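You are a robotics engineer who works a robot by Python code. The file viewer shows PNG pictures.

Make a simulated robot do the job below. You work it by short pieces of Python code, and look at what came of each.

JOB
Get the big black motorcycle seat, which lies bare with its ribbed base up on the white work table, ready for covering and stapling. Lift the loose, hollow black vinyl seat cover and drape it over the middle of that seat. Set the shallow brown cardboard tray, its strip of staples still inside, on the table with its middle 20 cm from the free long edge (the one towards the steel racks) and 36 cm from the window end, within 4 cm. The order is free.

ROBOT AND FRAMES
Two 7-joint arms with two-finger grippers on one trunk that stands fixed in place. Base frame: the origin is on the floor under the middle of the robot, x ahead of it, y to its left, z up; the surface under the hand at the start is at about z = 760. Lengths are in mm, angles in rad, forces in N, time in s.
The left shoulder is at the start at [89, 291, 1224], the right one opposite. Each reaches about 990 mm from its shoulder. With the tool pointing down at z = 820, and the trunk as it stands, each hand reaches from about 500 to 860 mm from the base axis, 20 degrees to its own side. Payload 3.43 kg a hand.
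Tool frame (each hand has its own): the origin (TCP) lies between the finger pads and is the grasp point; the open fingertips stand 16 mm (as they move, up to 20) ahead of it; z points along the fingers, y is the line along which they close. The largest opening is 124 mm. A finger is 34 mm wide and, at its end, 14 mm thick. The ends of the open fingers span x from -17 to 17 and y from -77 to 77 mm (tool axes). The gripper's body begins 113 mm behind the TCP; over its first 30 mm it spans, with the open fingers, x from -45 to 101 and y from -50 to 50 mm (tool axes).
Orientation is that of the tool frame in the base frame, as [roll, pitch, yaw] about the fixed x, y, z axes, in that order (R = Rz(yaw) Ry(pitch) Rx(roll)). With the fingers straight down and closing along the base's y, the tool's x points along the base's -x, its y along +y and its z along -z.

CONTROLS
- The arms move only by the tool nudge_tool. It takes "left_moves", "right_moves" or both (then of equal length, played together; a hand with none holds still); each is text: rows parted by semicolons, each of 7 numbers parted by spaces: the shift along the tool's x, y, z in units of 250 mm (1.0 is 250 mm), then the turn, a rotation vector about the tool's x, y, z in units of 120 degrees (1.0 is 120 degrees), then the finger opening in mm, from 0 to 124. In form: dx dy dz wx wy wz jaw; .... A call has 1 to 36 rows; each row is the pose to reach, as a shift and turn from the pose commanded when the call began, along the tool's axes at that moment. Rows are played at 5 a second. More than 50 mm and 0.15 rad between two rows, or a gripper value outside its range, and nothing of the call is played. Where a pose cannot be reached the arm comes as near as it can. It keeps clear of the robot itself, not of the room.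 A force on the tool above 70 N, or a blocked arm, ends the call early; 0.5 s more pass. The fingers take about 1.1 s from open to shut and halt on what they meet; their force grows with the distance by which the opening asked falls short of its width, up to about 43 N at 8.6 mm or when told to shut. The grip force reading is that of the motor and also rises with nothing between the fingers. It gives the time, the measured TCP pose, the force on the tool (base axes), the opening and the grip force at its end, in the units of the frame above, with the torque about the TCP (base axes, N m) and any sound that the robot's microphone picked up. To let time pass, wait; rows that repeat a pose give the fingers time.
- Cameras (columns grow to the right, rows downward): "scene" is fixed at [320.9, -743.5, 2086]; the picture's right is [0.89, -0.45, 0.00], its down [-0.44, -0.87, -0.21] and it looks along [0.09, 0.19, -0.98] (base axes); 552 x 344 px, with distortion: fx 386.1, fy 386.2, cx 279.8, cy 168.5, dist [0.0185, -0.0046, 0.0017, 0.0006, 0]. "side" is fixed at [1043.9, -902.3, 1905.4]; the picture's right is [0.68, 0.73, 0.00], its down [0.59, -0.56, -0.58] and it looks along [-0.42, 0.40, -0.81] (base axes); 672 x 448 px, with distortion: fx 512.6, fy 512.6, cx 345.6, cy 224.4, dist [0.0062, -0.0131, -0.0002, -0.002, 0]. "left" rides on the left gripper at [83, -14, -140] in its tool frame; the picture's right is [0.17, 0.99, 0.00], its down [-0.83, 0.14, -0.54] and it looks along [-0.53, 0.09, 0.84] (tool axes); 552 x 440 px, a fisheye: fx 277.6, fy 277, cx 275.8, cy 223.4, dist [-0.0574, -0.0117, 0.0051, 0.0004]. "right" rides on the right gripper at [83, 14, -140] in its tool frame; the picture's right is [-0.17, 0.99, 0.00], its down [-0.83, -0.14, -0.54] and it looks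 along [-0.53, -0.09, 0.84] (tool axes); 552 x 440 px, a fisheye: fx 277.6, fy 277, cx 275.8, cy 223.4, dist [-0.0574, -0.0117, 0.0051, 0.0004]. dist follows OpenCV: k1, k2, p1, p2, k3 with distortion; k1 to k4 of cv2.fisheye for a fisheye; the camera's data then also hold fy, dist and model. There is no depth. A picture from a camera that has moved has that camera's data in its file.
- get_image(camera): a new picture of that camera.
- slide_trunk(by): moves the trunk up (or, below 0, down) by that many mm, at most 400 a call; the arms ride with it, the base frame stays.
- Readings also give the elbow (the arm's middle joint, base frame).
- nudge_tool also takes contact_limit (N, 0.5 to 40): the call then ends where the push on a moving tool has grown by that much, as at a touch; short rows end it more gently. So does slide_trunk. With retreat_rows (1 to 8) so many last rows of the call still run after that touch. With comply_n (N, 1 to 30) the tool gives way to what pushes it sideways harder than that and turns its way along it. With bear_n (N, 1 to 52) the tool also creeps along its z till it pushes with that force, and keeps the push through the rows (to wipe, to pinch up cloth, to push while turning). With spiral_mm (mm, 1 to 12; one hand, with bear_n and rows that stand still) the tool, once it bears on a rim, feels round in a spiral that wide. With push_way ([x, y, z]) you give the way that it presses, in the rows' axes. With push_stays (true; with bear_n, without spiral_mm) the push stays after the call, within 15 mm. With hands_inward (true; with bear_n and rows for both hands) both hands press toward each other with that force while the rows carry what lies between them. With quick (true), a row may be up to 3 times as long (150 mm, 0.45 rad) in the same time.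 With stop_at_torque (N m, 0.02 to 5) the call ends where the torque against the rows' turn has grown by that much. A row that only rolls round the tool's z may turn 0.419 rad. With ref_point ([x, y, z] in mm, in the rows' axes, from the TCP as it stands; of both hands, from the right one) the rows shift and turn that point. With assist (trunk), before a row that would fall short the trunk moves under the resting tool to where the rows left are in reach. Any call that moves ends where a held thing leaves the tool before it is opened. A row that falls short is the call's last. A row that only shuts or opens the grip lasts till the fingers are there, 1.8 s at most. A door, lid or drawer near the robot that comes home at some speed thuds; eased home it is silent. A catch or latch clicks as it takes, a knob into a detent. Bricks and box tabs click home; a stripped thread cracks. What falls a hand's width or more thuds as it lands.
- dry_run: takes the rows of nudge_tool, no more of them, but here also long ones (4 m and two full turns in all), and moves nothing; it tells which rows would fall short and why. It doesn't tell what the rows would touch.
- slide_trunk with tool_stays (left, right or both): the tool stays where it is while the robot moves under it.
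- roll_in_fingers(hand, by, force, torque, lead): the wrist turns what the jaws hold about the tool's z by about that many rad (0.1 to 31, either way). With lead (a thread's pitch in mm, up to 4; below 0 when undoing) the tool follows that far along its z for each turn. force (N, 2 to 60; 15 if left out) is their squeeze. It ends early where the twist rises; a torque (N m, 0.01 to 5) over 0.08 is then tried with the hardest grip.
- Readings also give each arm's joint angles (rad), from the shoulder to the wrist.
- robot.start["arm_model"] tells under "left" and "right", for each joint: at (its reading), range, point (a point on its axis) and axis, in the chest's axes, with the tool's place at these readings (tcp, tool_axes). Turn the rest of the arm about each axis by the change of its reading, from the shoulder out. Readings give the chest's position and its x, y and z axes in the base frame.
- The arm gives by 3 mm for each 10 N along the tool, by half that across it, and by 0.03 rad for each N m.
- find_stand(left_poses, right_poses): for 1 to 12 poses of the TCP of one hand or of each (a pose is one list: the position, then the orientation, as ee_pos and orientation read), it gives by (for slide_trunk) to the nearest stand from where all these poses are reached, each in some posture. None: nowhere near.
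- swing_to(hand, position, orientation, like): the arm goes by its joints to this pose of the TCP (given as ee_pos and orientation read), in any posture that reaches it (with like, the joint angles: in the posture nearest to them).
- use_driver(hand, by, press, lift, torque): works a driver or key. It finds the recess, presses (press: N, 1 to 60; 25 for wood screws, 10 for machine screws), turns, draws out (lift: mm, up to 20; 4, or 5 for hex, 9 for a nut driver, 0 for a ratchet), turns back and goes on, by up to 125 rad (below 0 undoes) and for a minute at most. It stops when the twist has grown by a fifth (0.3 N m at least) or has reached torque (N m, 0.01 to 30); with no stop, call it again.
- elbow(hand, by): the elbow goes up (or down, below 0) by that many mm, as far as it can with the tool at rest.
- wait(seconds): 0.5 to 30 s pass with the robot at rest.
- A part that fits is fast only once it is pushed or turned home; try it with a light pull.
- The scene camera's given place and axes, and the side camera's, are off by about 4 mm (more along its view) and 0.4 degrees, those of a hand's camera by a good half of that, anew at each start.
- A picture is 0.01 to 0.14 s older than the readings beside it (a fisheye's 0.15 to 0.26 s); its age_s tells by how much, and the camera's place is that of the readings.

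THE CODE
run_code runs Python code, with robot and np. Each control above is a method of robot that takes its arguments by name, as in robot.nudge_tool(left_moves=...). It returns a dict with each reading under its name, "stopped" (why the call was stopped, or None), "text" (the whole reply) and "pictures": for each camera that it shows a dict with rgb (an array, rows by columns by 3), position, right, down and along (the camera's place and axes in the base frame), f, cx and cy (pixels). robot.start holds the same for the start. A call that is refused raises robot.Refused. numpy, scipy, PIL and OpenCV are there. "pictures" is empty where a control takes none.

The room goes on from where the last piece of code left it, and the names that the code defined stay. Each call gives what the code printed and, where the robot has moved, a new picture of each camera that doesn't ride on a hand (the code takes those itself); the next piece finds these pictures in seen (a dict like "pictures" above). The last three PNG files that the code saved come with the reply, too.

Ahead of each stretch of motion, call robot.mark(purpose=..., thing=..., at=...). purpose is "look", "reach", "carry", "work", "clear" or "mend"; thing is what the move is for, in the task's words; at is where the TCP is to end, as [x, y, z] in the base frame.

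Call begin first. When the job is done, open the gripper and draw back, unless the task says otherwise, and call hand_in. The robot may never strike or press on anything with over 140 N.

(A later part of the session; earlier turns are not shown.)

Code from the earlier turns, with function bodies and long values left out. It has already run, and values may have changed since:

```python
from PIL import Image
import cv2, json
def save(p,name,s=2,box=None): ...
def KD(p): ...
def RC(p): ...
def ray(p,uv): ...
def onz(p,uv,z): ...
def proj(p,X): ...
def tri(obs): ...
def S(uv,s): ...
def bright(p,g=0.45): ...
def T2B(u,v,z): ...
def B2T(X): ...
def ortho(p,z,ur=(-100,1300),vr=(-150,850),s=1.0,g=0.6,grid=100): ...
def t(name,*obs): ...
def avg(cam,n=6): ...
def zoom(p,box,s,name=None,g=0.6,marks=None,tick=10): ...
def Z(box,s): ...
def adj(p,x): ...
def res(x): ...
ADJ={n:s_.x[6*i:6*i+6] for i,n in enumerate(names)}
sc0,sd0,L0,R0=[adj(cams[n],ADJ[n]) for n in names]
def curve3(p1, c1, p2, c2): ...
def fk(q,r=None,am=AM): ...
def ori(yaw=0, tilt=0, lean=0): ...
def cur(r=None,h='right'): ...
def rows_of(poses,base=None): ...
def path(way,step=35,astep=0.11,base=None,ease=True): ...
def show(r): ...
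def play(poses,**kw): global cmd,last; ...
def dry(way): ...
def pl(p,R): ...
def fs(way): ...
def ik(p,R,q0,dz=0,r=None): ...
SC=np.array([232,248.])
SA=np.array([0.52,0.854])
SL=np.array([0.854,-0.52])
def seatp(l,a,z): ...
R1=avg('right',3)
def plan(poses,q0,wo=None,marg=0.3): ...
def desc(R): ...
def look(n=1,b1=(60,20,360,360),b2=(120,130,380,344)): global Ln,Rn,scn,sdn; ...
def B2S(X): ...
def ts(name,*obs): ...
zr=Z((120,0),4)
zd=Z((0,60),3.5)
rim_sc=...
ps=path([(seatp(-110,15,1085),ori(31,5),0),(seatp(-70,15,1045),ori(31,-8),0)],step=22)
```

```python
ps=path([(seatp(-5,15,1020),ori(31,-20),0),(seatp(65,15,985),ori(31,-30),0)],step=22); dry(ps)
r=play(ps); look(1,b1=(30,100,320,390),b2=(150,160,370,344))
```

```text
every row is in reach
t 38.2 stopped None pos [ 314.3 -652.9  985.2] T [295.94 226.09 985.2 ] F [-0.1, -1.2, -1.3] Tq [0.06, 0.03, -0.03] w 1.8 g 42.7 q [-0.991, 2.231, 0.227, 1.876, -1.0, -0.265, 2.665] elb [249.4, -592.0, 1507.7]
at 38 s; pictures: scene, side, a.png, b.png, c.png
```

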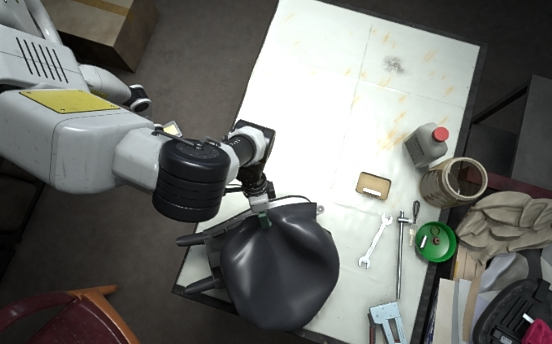

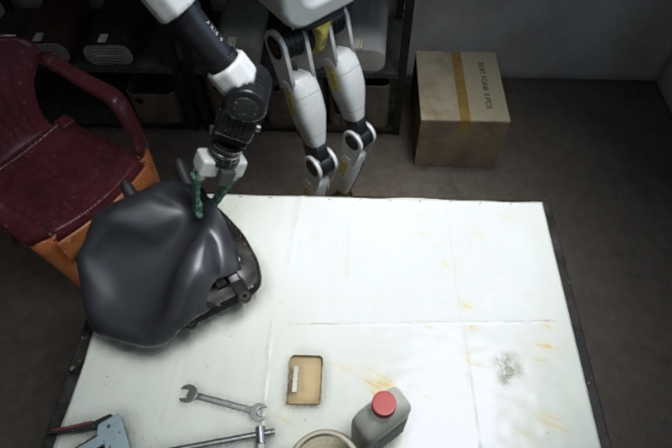

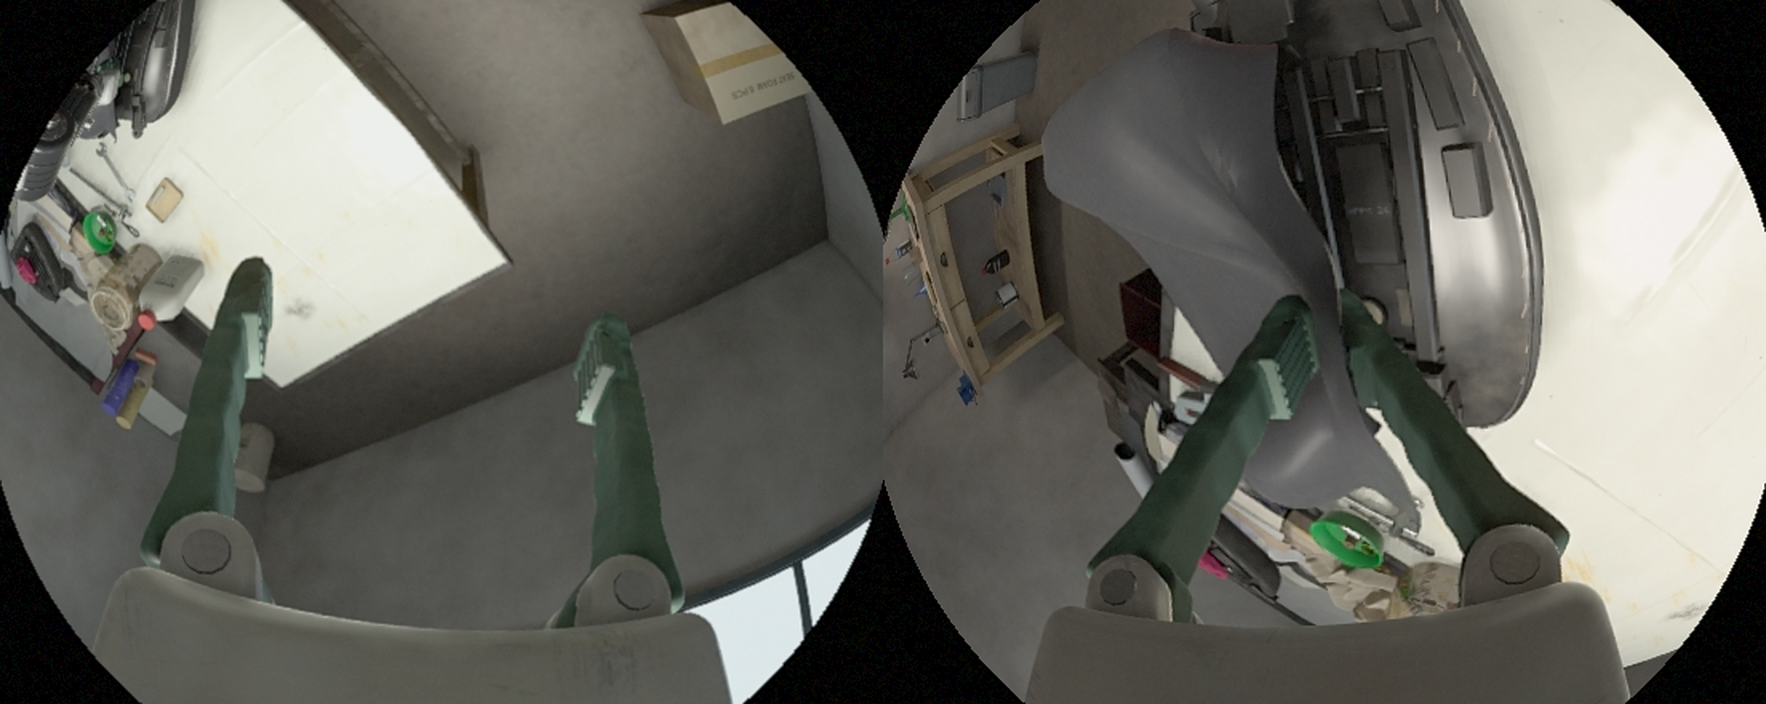

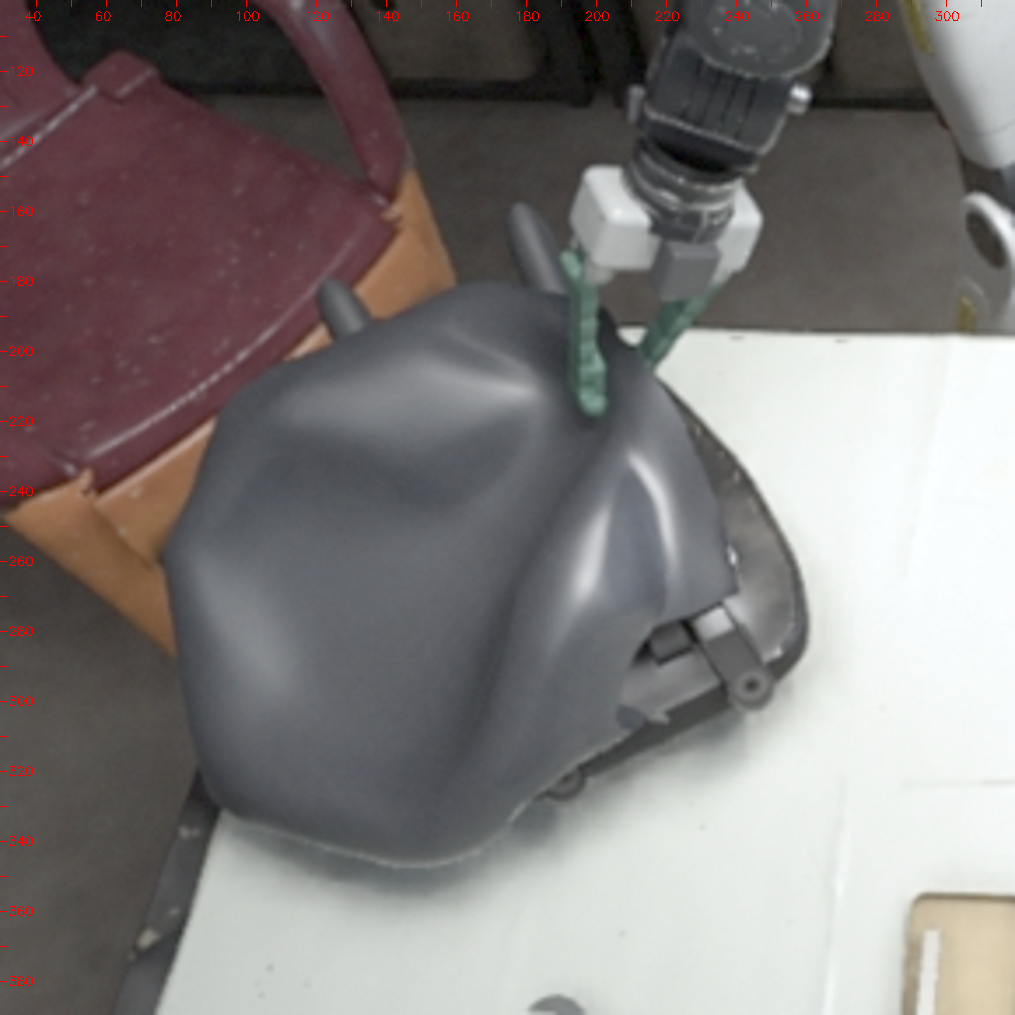

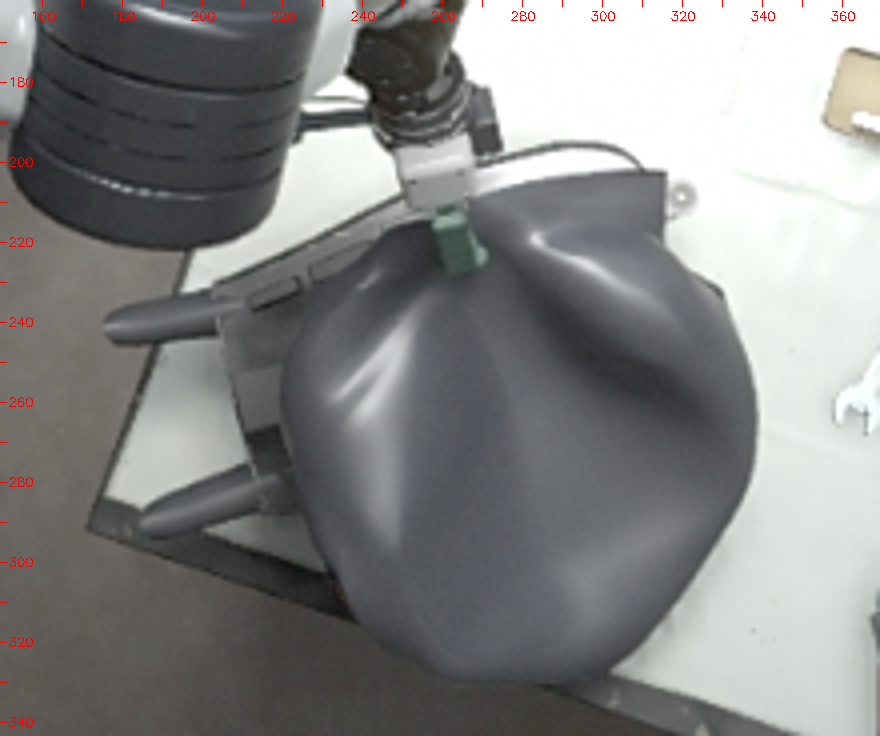

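```python
for tl in [-35,-30,-25,-20,-15]:
    way=[(seatp(125,12,965),ori(31,(tl-30)/2),0),(seatp(175,10,930),ori(31,tl),0),(seatp(195,10,885),ori(31,tl),0)]
    print(tl);dry(way)
```

```text
-35
right hand would fall short: row 2, 3 (row 2: joint 1, 2, 7 at its end (1 is at the shoulder); short by 38.0 mm and 0.017 rad; another posture of the arm reaches the last pose; with assist the robot looks for a place from which the rows are in reach)
-30
right hand would fall short: row 2, 3 (row 2: joint 1, 2, 7 at its end (1 is at the shoulder); short by 19.0 mm and 0.0 rad; another posture of the arm reaches the last pose; with assist the robot looks for a place from which the rows are in reach)
-25
right hand would fall short: row 3 (row 3: joint 1, 2, 7 at its end (1 is at the shoulder); short by 45.0 mm and 0.0 rad; another posture of the arm reaches the last pose; with assist the robot looks for a place from which the rows are in reach)
-20
right hand would fall short: row 3 (row 3: joint 1, 2 at its end (1 is at the shoulder); short by 27.0 mm and 0.0 rad; another posture of the arm reaches the last pose; with assist the robot looks for a place from which the rows are in reach)
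-15
right hand would fall short: row 3 (row 3: joint 1, 2 at its end (1 is at the shoulder); short by 12.0 mm and 0.0 rad; another posture of the arm reaches the last pose; with assist the robot looks for a place from which the rows are in reach)
at 38 s; pictures: scene, side
```

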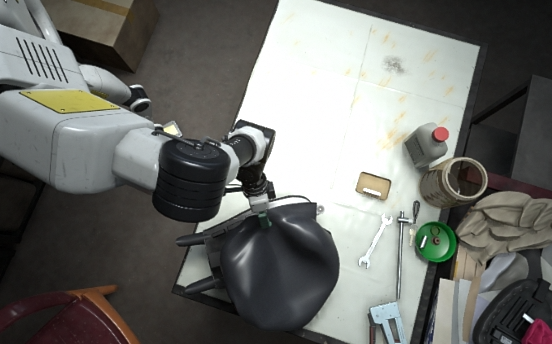

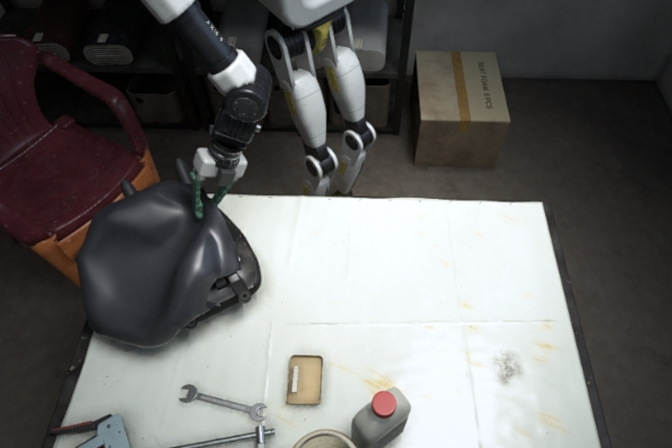

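```python
ps=path([(seatp(125,12,968),ori(31,-28),0),(seatp(175,10,935),ori(31,-25),0)],step=20); dry(ps)
r=play(ps); look(1,b1=(30,100,320,390),b2=(150,140,370,344))
```

```text
every row is in reach
t 40.6 stopped None pos [ 336.  -545.2  936.3] T [387.22 164.96 936.3 ] F [-0.1, -1.3, -0.1] Tq [-0.05, -0.02, -0.01] w 1.8 g 43.0 q [-1.159, 2.459, 0.312, 1.911, -0.883, -0.223, 2.92] elb [315.6, -526.6, 1481.8]
at 41 s; pictures: scene, side, a.png, b.png, c.png
```

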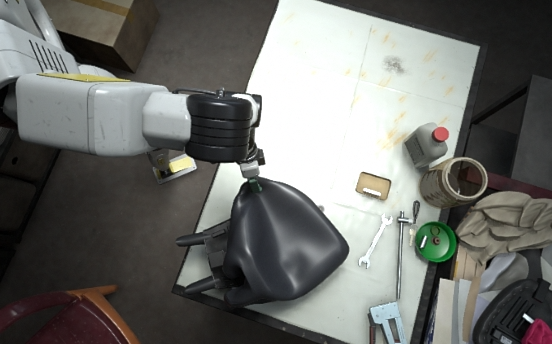

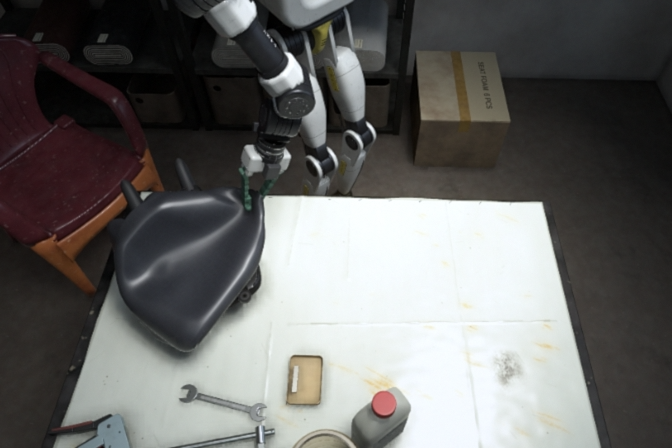

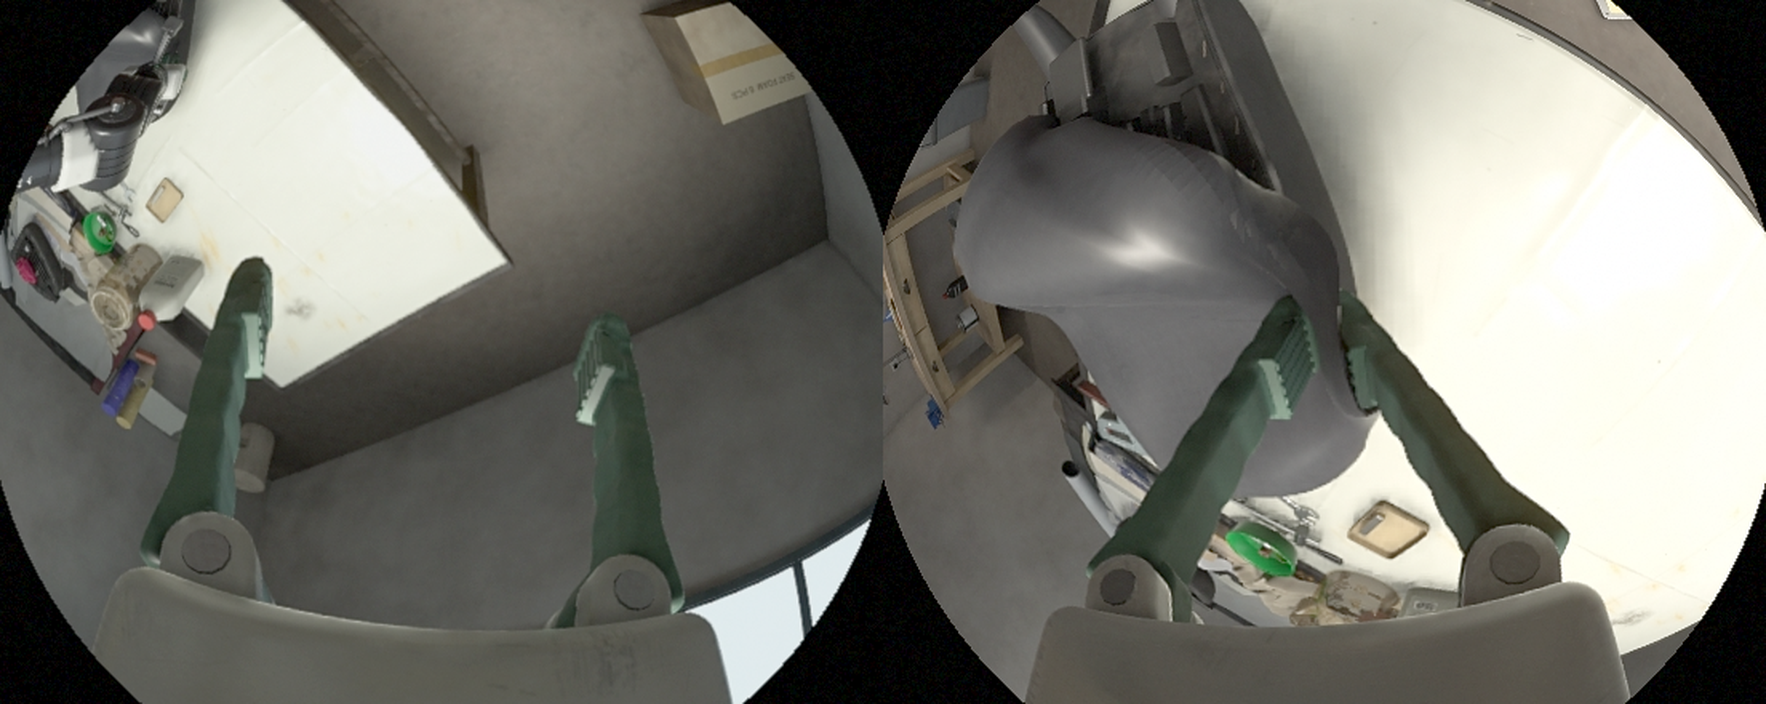

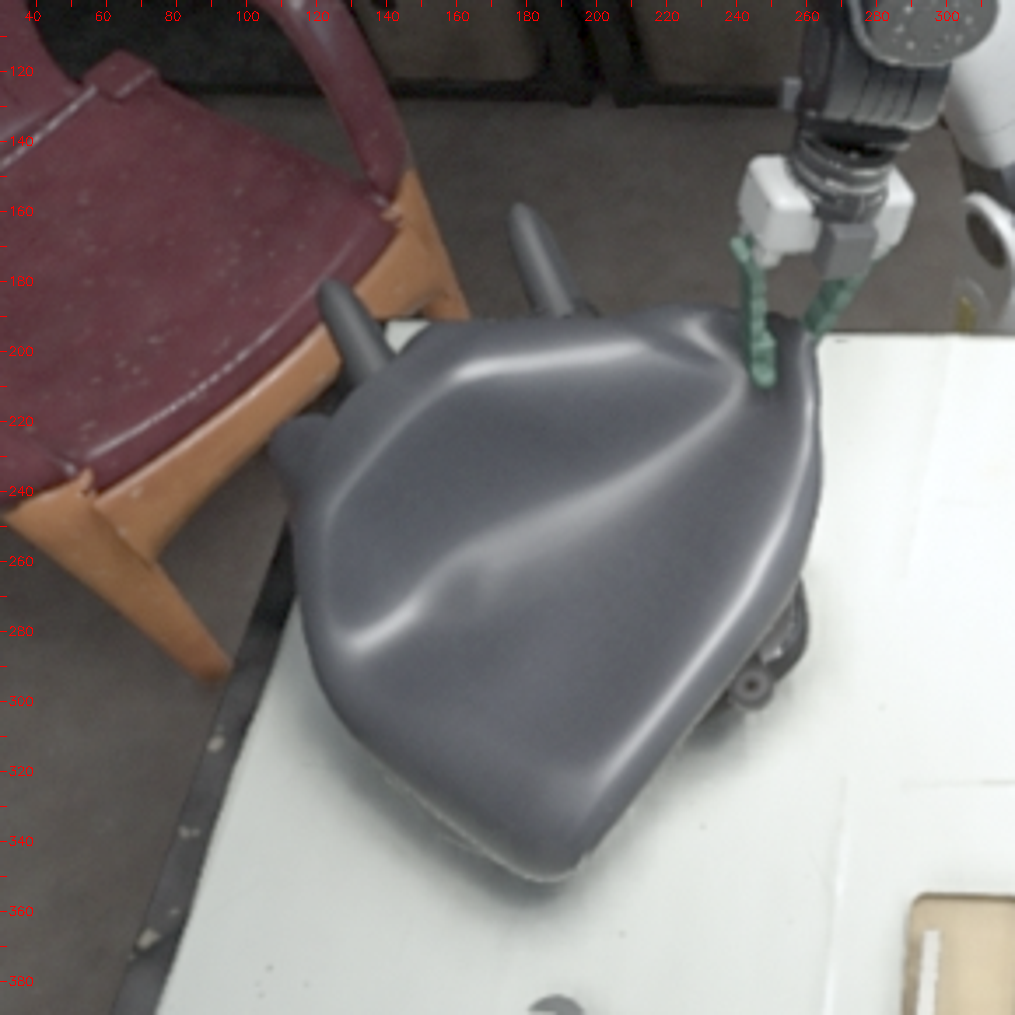

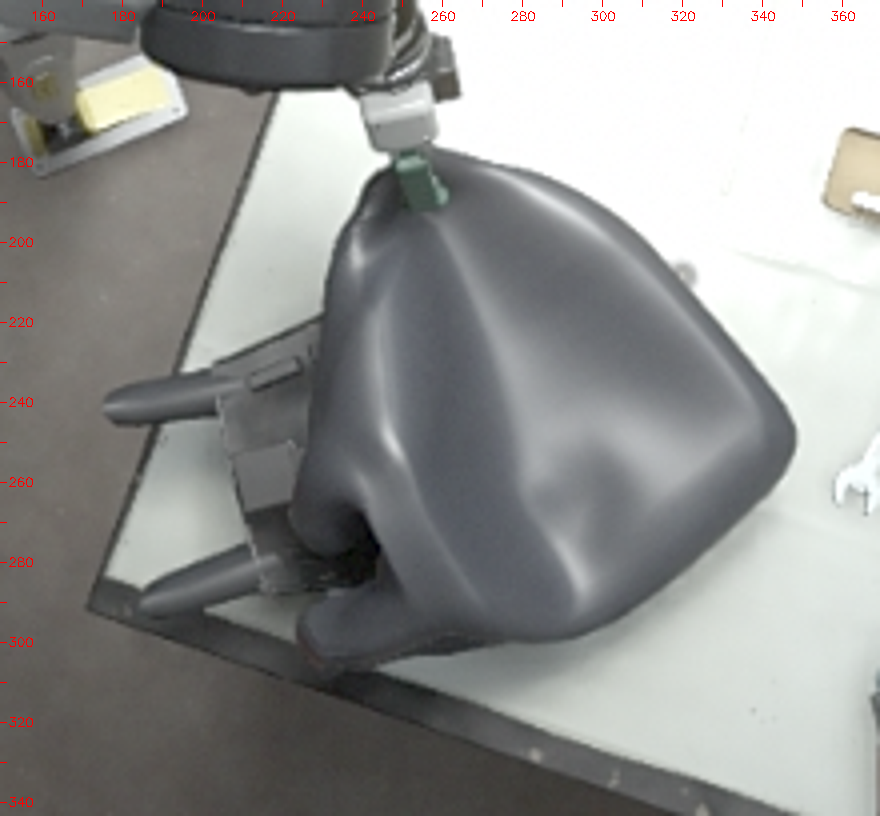

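```python
robot.mark(purpose='carry',thing='black vinyl seat cover',at=seatp(175,10,876).tolist())
r=robot.slide_trunk(by=-60); last=r; print(r['text']); cmd=[*cur(r),0]; print(B2S(cmd[0]))
look(1,b1=(30,100,320,390),b2=(150,140,370,344))
```

```text
time: 42.0
left_ee_pos: [384.1, -69.4, 1408.0]
left_orientation: [-3.138, 0.212, 3.141]
left_ft_force: [-0.2, 0.1, -0.3]
left_torque: [0.02, 0.0, -0.01]
left_gripper_width: 124.0
left_grasp_force: 0.1
left_joint angles: [2.96, -0.108, -1.637, 1.574, -1.379, 0.817, -2.974]
left_elbow: [248.8, 219.3, 1695.0]
right_ee_pos: [334.8, -544.4, 878.3]
right_orientation: [-2.711, 0.008, 2.892]
right_ft_force: [0.0, 0.5, -0.2]
right_torque: [-0.04, 0.02, 0.05]
right_gripper_width: 1.8
right_grasp_force: 43.0
right_joint angles: [-0.988, 2.337, 0.386, 2.025, -0.995, -0.351, 2.939]
right_elbow: [329.6, -560.5, 1404.0]
trunk travel left (down, up): [-519.0, 72.0]
chest position: [35.2, 0.3, 1377.1]
chest axes: [[0.9388, 0.0, -0.3445], [0.0, 1.0, 0.0], [0.3445, 0.0, 0.9388]]
[176.23   8.44 878.3 ]
at 42 s; pictures: scene, side, a.png, b.png, c.png
```

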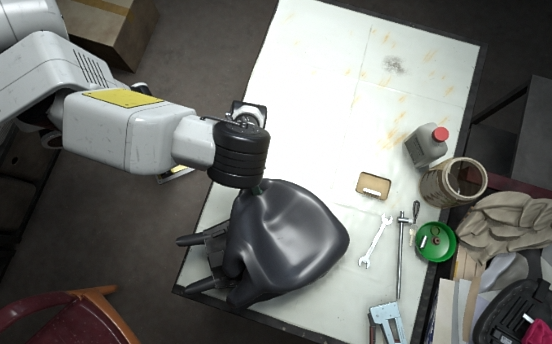

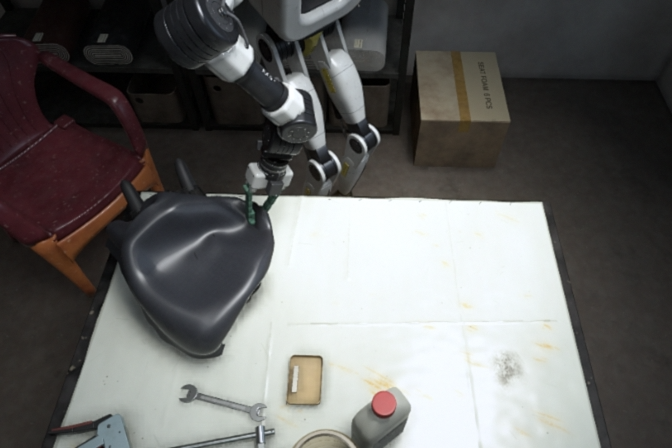

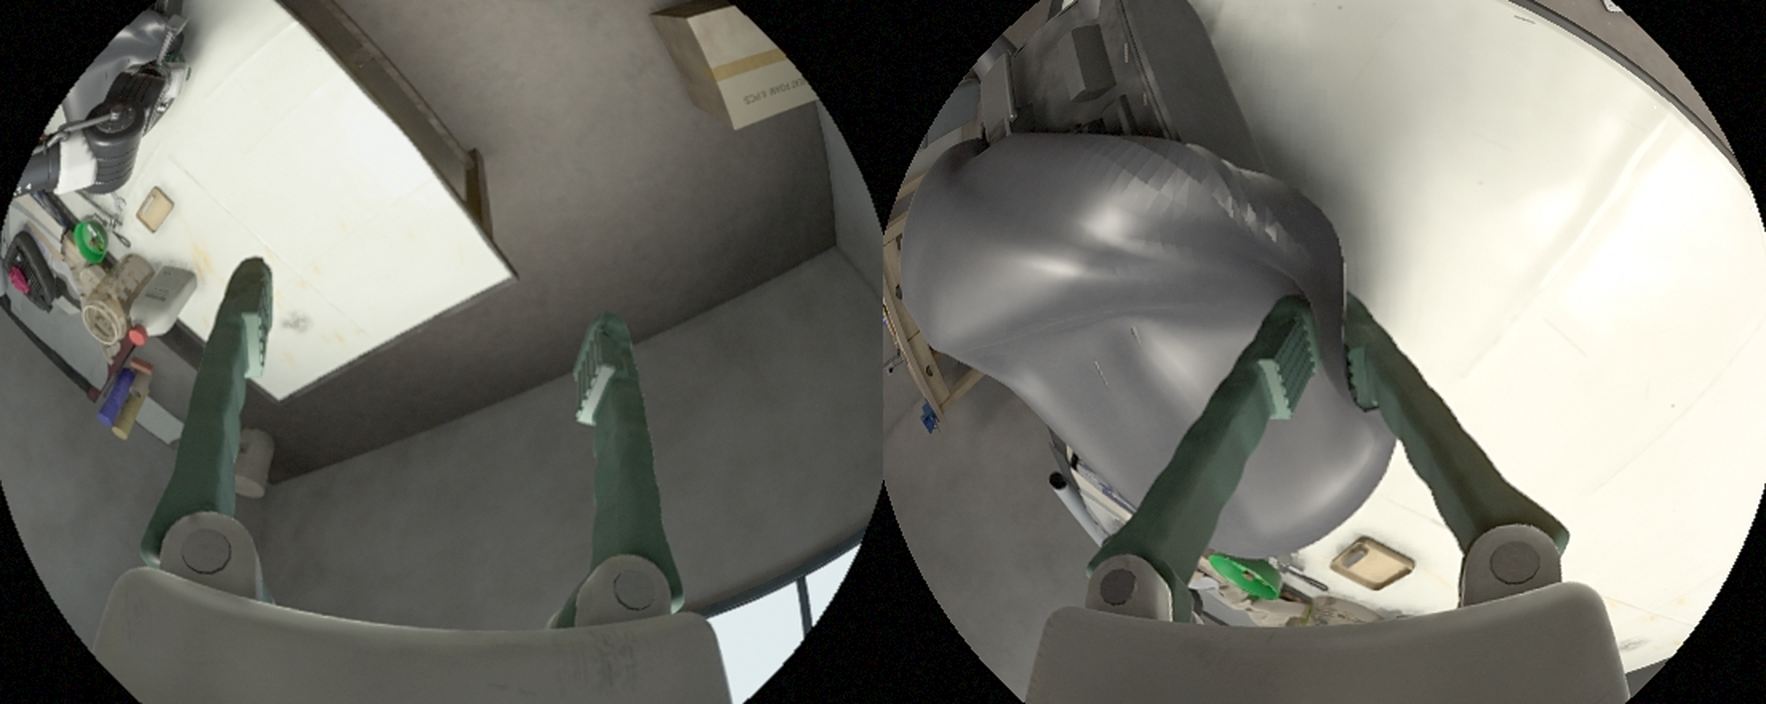

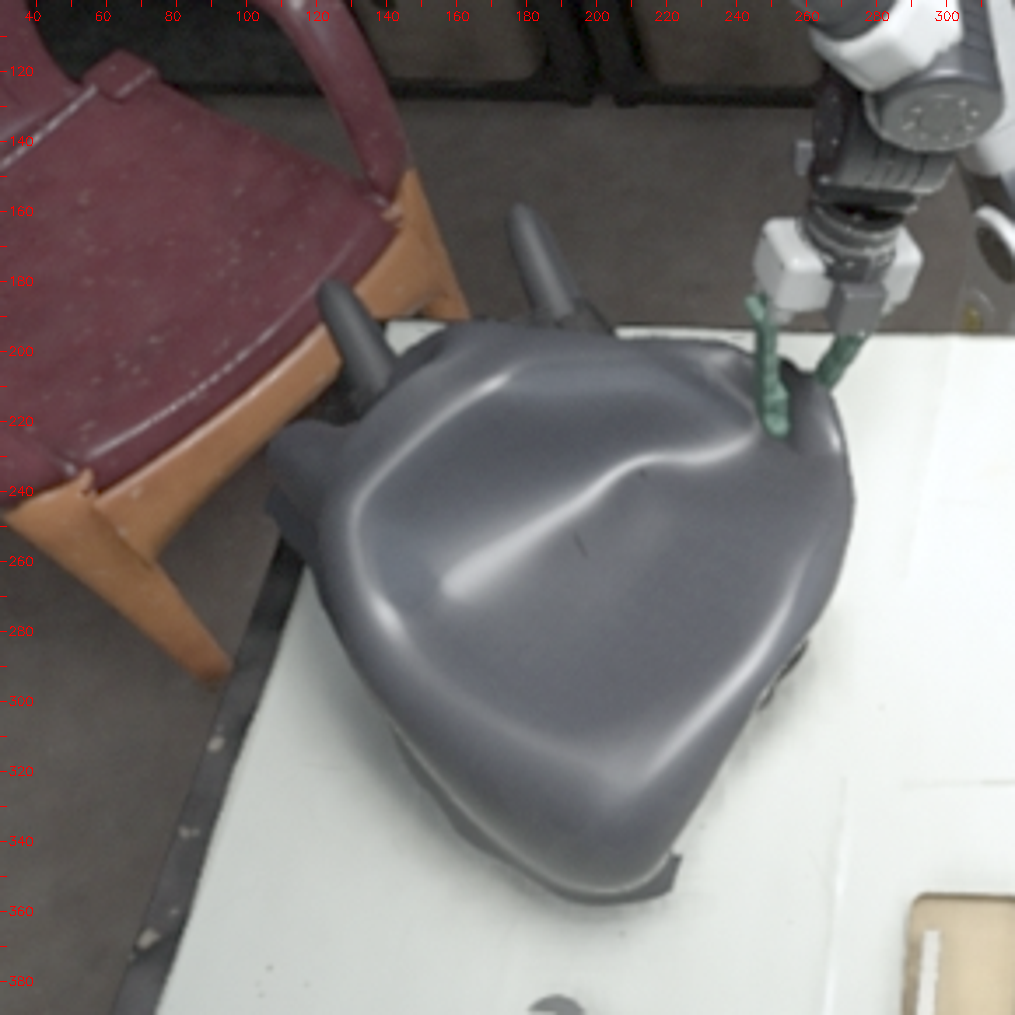

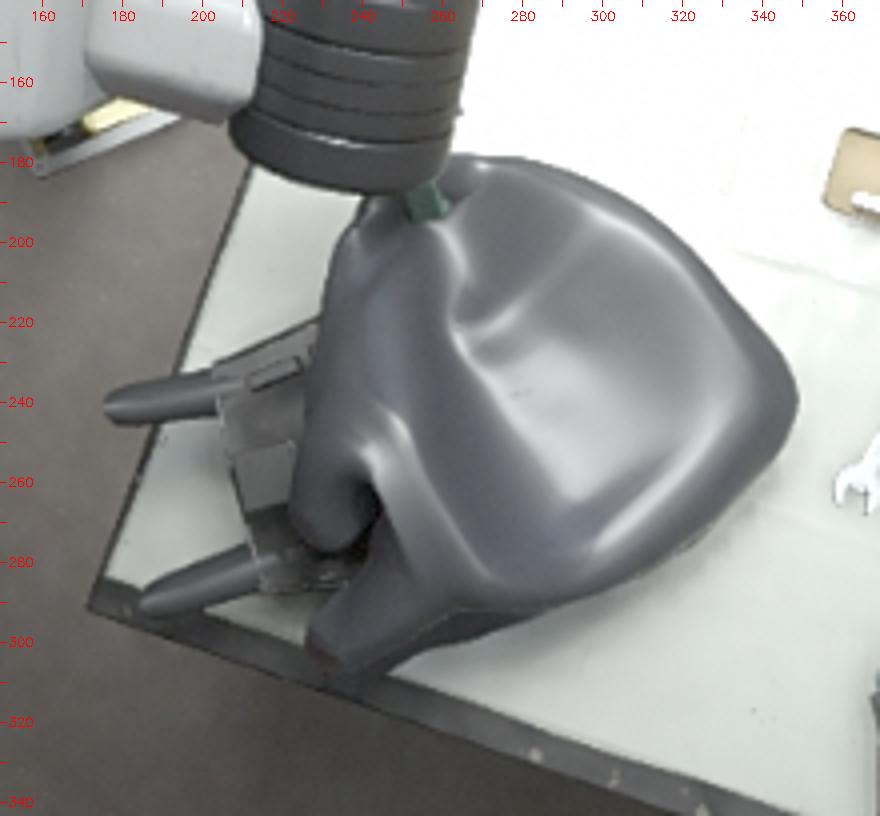

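```python
def sortho(p,z,s=1.5,ext=330,g=.6):
    ls=np.arange(ext,-ext,-1/s); As=np.arange(-ext,ext,1/s); aa,ll=np.meshgrid(As,ls)
    q=SC+ll.ravel()[:,None]*SL+aa.ravel()[:,None]*SA
    uv=proj(p,T2B(q[:,0],q[:,1],z)).reshape(*aa.shape,2).astype(np.float32)
    im=cv2.remap(bright(p,g),uv[...,0],uv[...,1],cv2.INTER_CUBIC); ov=im.copy()
    for k in range(-300,301,100):
        x=int((k+ext)*s); cv2.line(ov,(x,0),(x,2000),(255,0,0),1+(k==0)); cv2.line(ov,(0,x),(2000,x),(255,0,0),1+(k==0))
    return cv2.addWeighted(im,.65,ov,.35,0)
save(np.hstack([sortho(sc0,865,1.2),sortho(scn,865,1.2)]),'a.png',1)
zq=Z((150,140),4)
out=[zq(*a) for a in [(365,195),(450,155),(550,160),(650,205),(720,285),(795,380),(790,430),(700,535),(580,600),(420,645),(350,690),(305,650),(340,570),(292,515),(305,400),(325,270)]]
o=B2S(onz(scn,np.array(out),850))[:,:2]; m=cv2.moments(o.astype(np.float32)); print(o.round().tolist(),m['m10']/m['m00'],m['m01']/m['m00'])
```

```text
[[187.0, -39.0], [203.0, 35.0], [180.0, 113.0], [126.0, 182.0], [51.0, 221.0], [-34.0, 259.0], [-70.0, 245.0], [-131.0, 156.0], [-156.0, 55.0], [-160.0, -71.0], [-179.0, -130.0], [-143.0, -157.0], [-92.0, -119.0], [-44.0, -147.0], [39.0, -119.0], [135.0, -83.0]] 4.3937843764249545 42.49787847474417
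at 42 s; pictures: a.png
```

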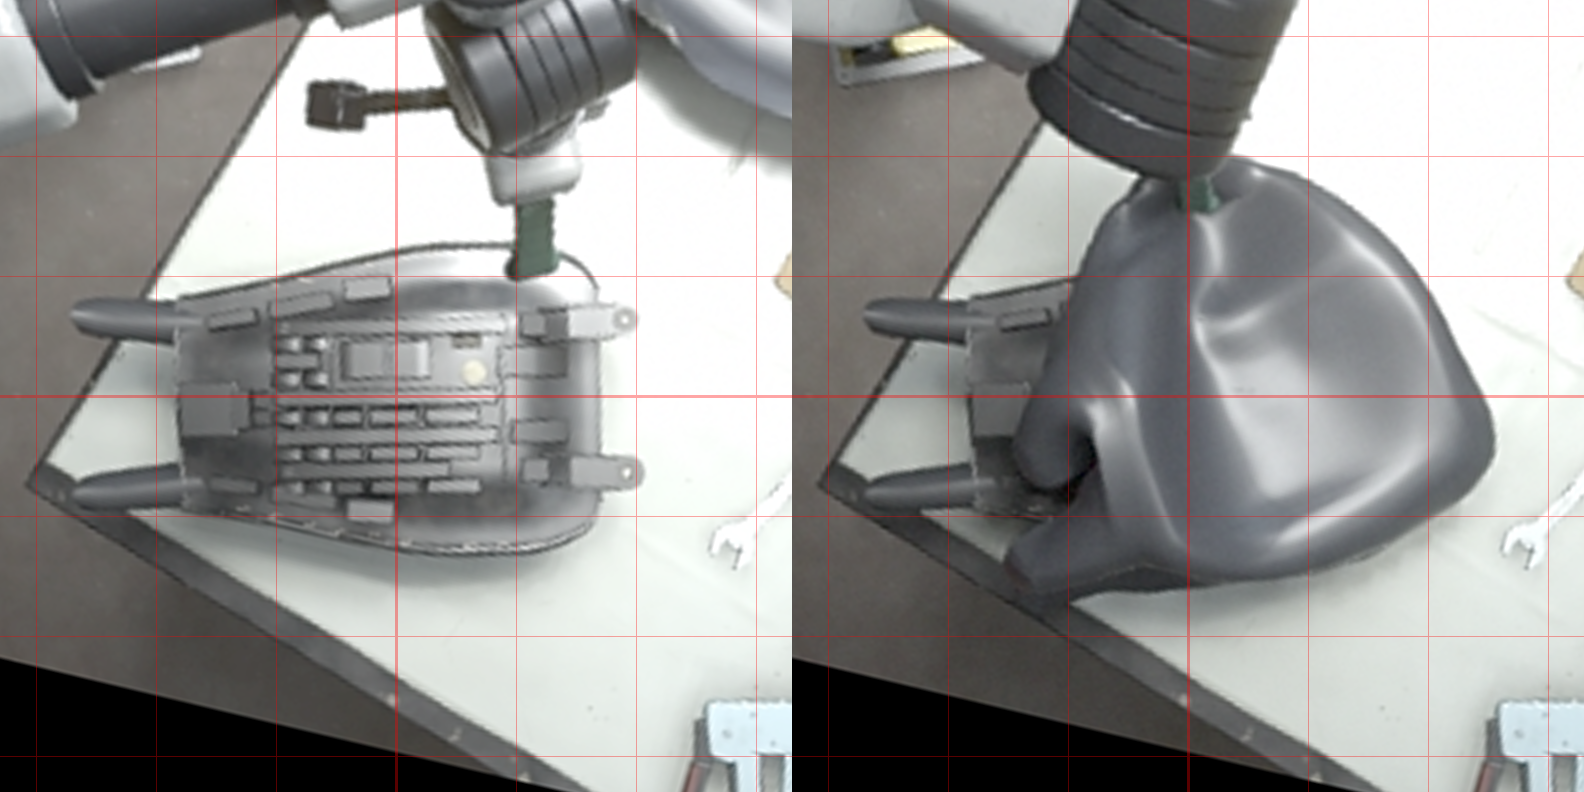

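```python
tgt=seatp(172,-42,880)
robot.mark(purpose='carry',thing='black vinyl seat cover',at=tgt.tolist())
ps=path([(tgt,ori(31,-22),0)],step=15)
d=robot.dry_run(right_moves=rows_of(ps))['text'];print(d)
if 'every row' in d:
    r=play(ps); look(1,b1=(30,100,320,390),b2=(150,140,370,344)); save(sortho(scn,865,1.4),'c.png',1)
```

```text
every row is in reach
t 43.6 stopped None pos [ 286.1 -537.2  878.3] T [357.45 124.12 878.3 ] F [0.6, -0.2, 1.0] Tq [-0.02, -0.02, 0.0] w 1.8 g 43.0 q [-0.969, 2.253, 0.34, 2.157, -0.976, -0.454, 2.951] elb [304.6, -581.6, 1403.8]
at 44 s; pictures: scene, side, a.png, b.png, c.png
```

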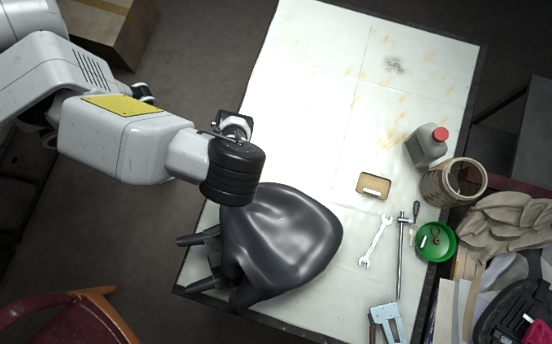

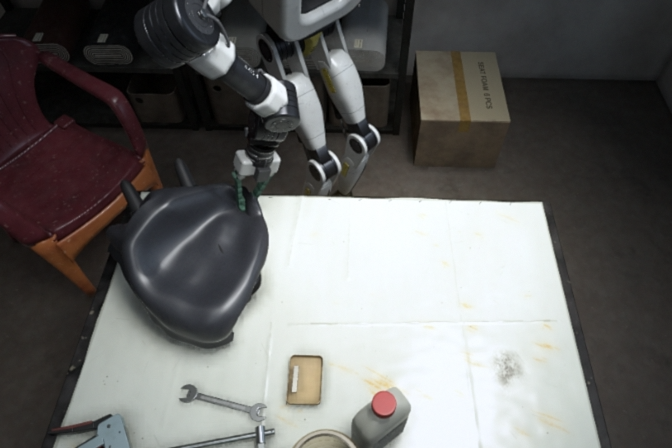

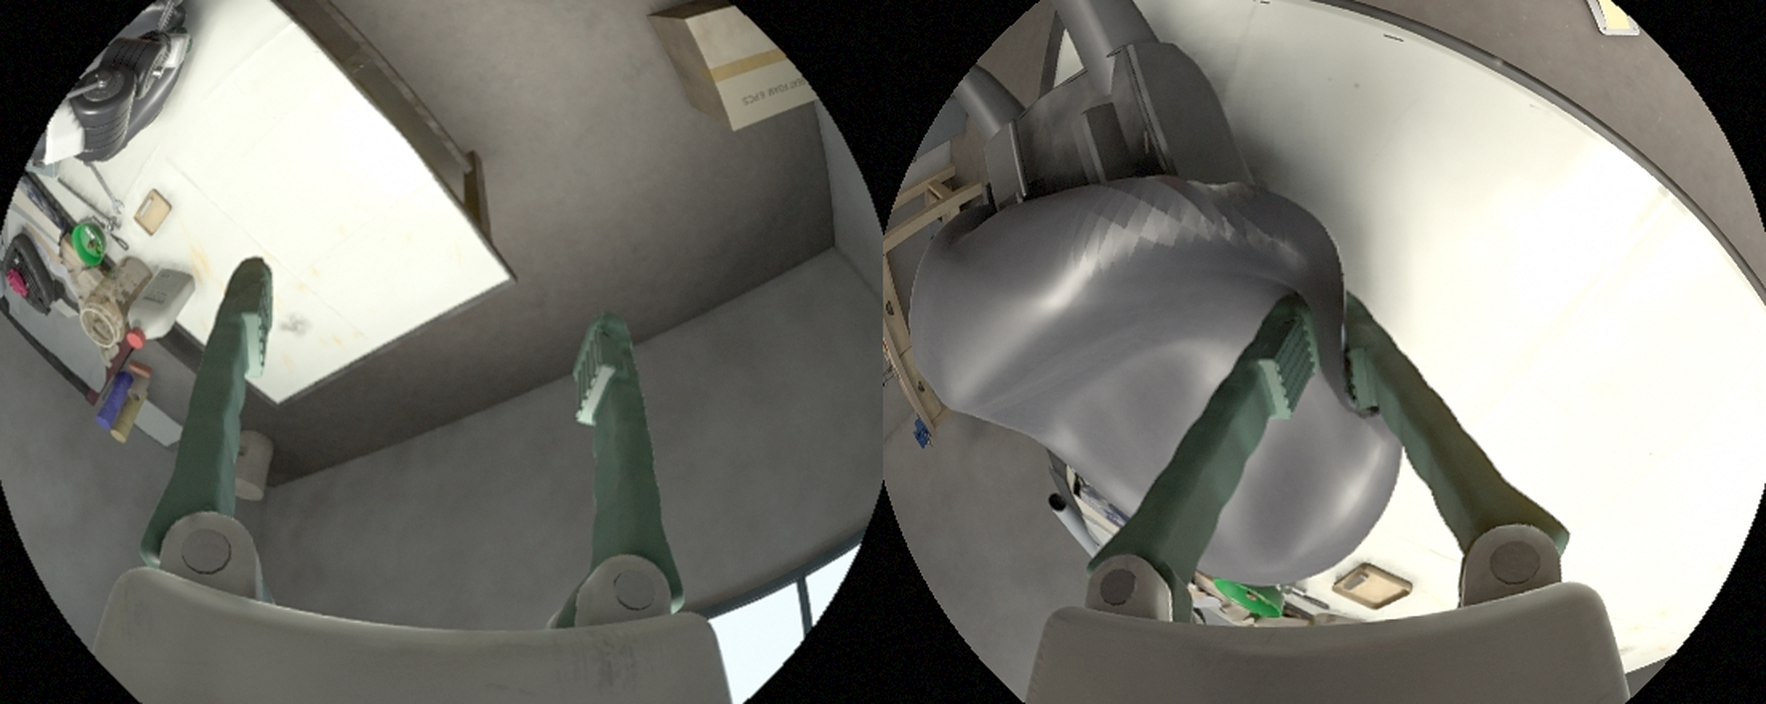

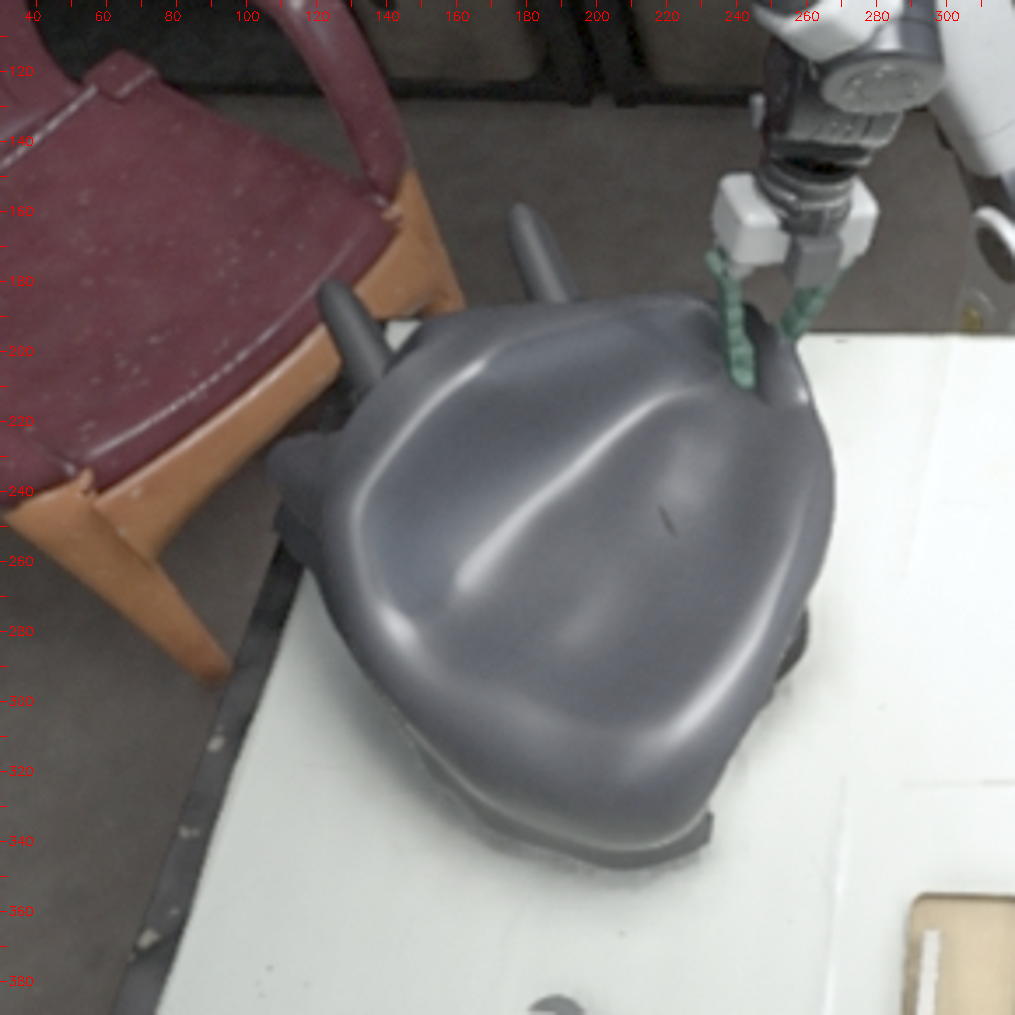

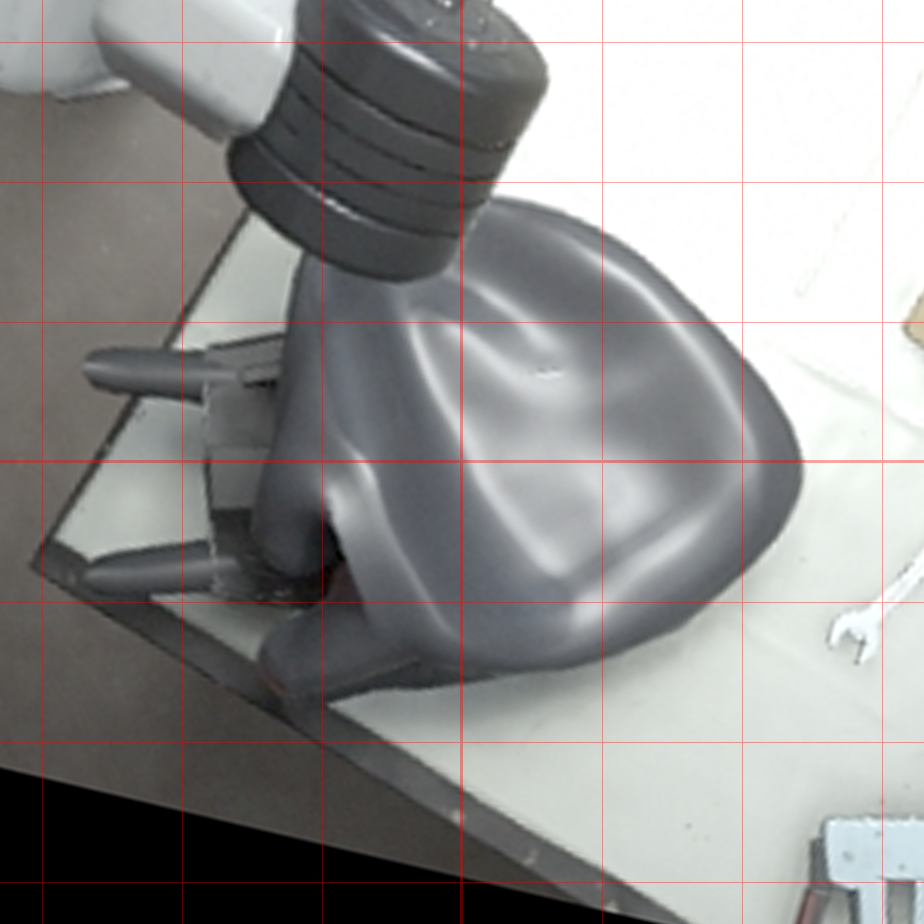

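```python
sdA=adj(avg('side',5),ADJ['sd']); scA=adj(avg('scene',5),ADJ['sc'])
i1=zoom(sdA,(272,345,337,415),10); i2=zoom(scA,(348,160,398,210),14); i3=zoom(R1,(180,282,260,370),700/88)
Image.fromarray(np.hstack([i1,i2,i3[:700]])).save('a.png')
for le in [0,8,15]:
    fs([(T2B(529,535,780),ori(0,0,le)),(T2B(529,535,850),ori(0,0,le)),(T2B(822,200,780),ori(20,0,le))])
```

```text
by: None
by: -300.0
by: -400.0
at 44 s; pictures: scene, side, a.png
```

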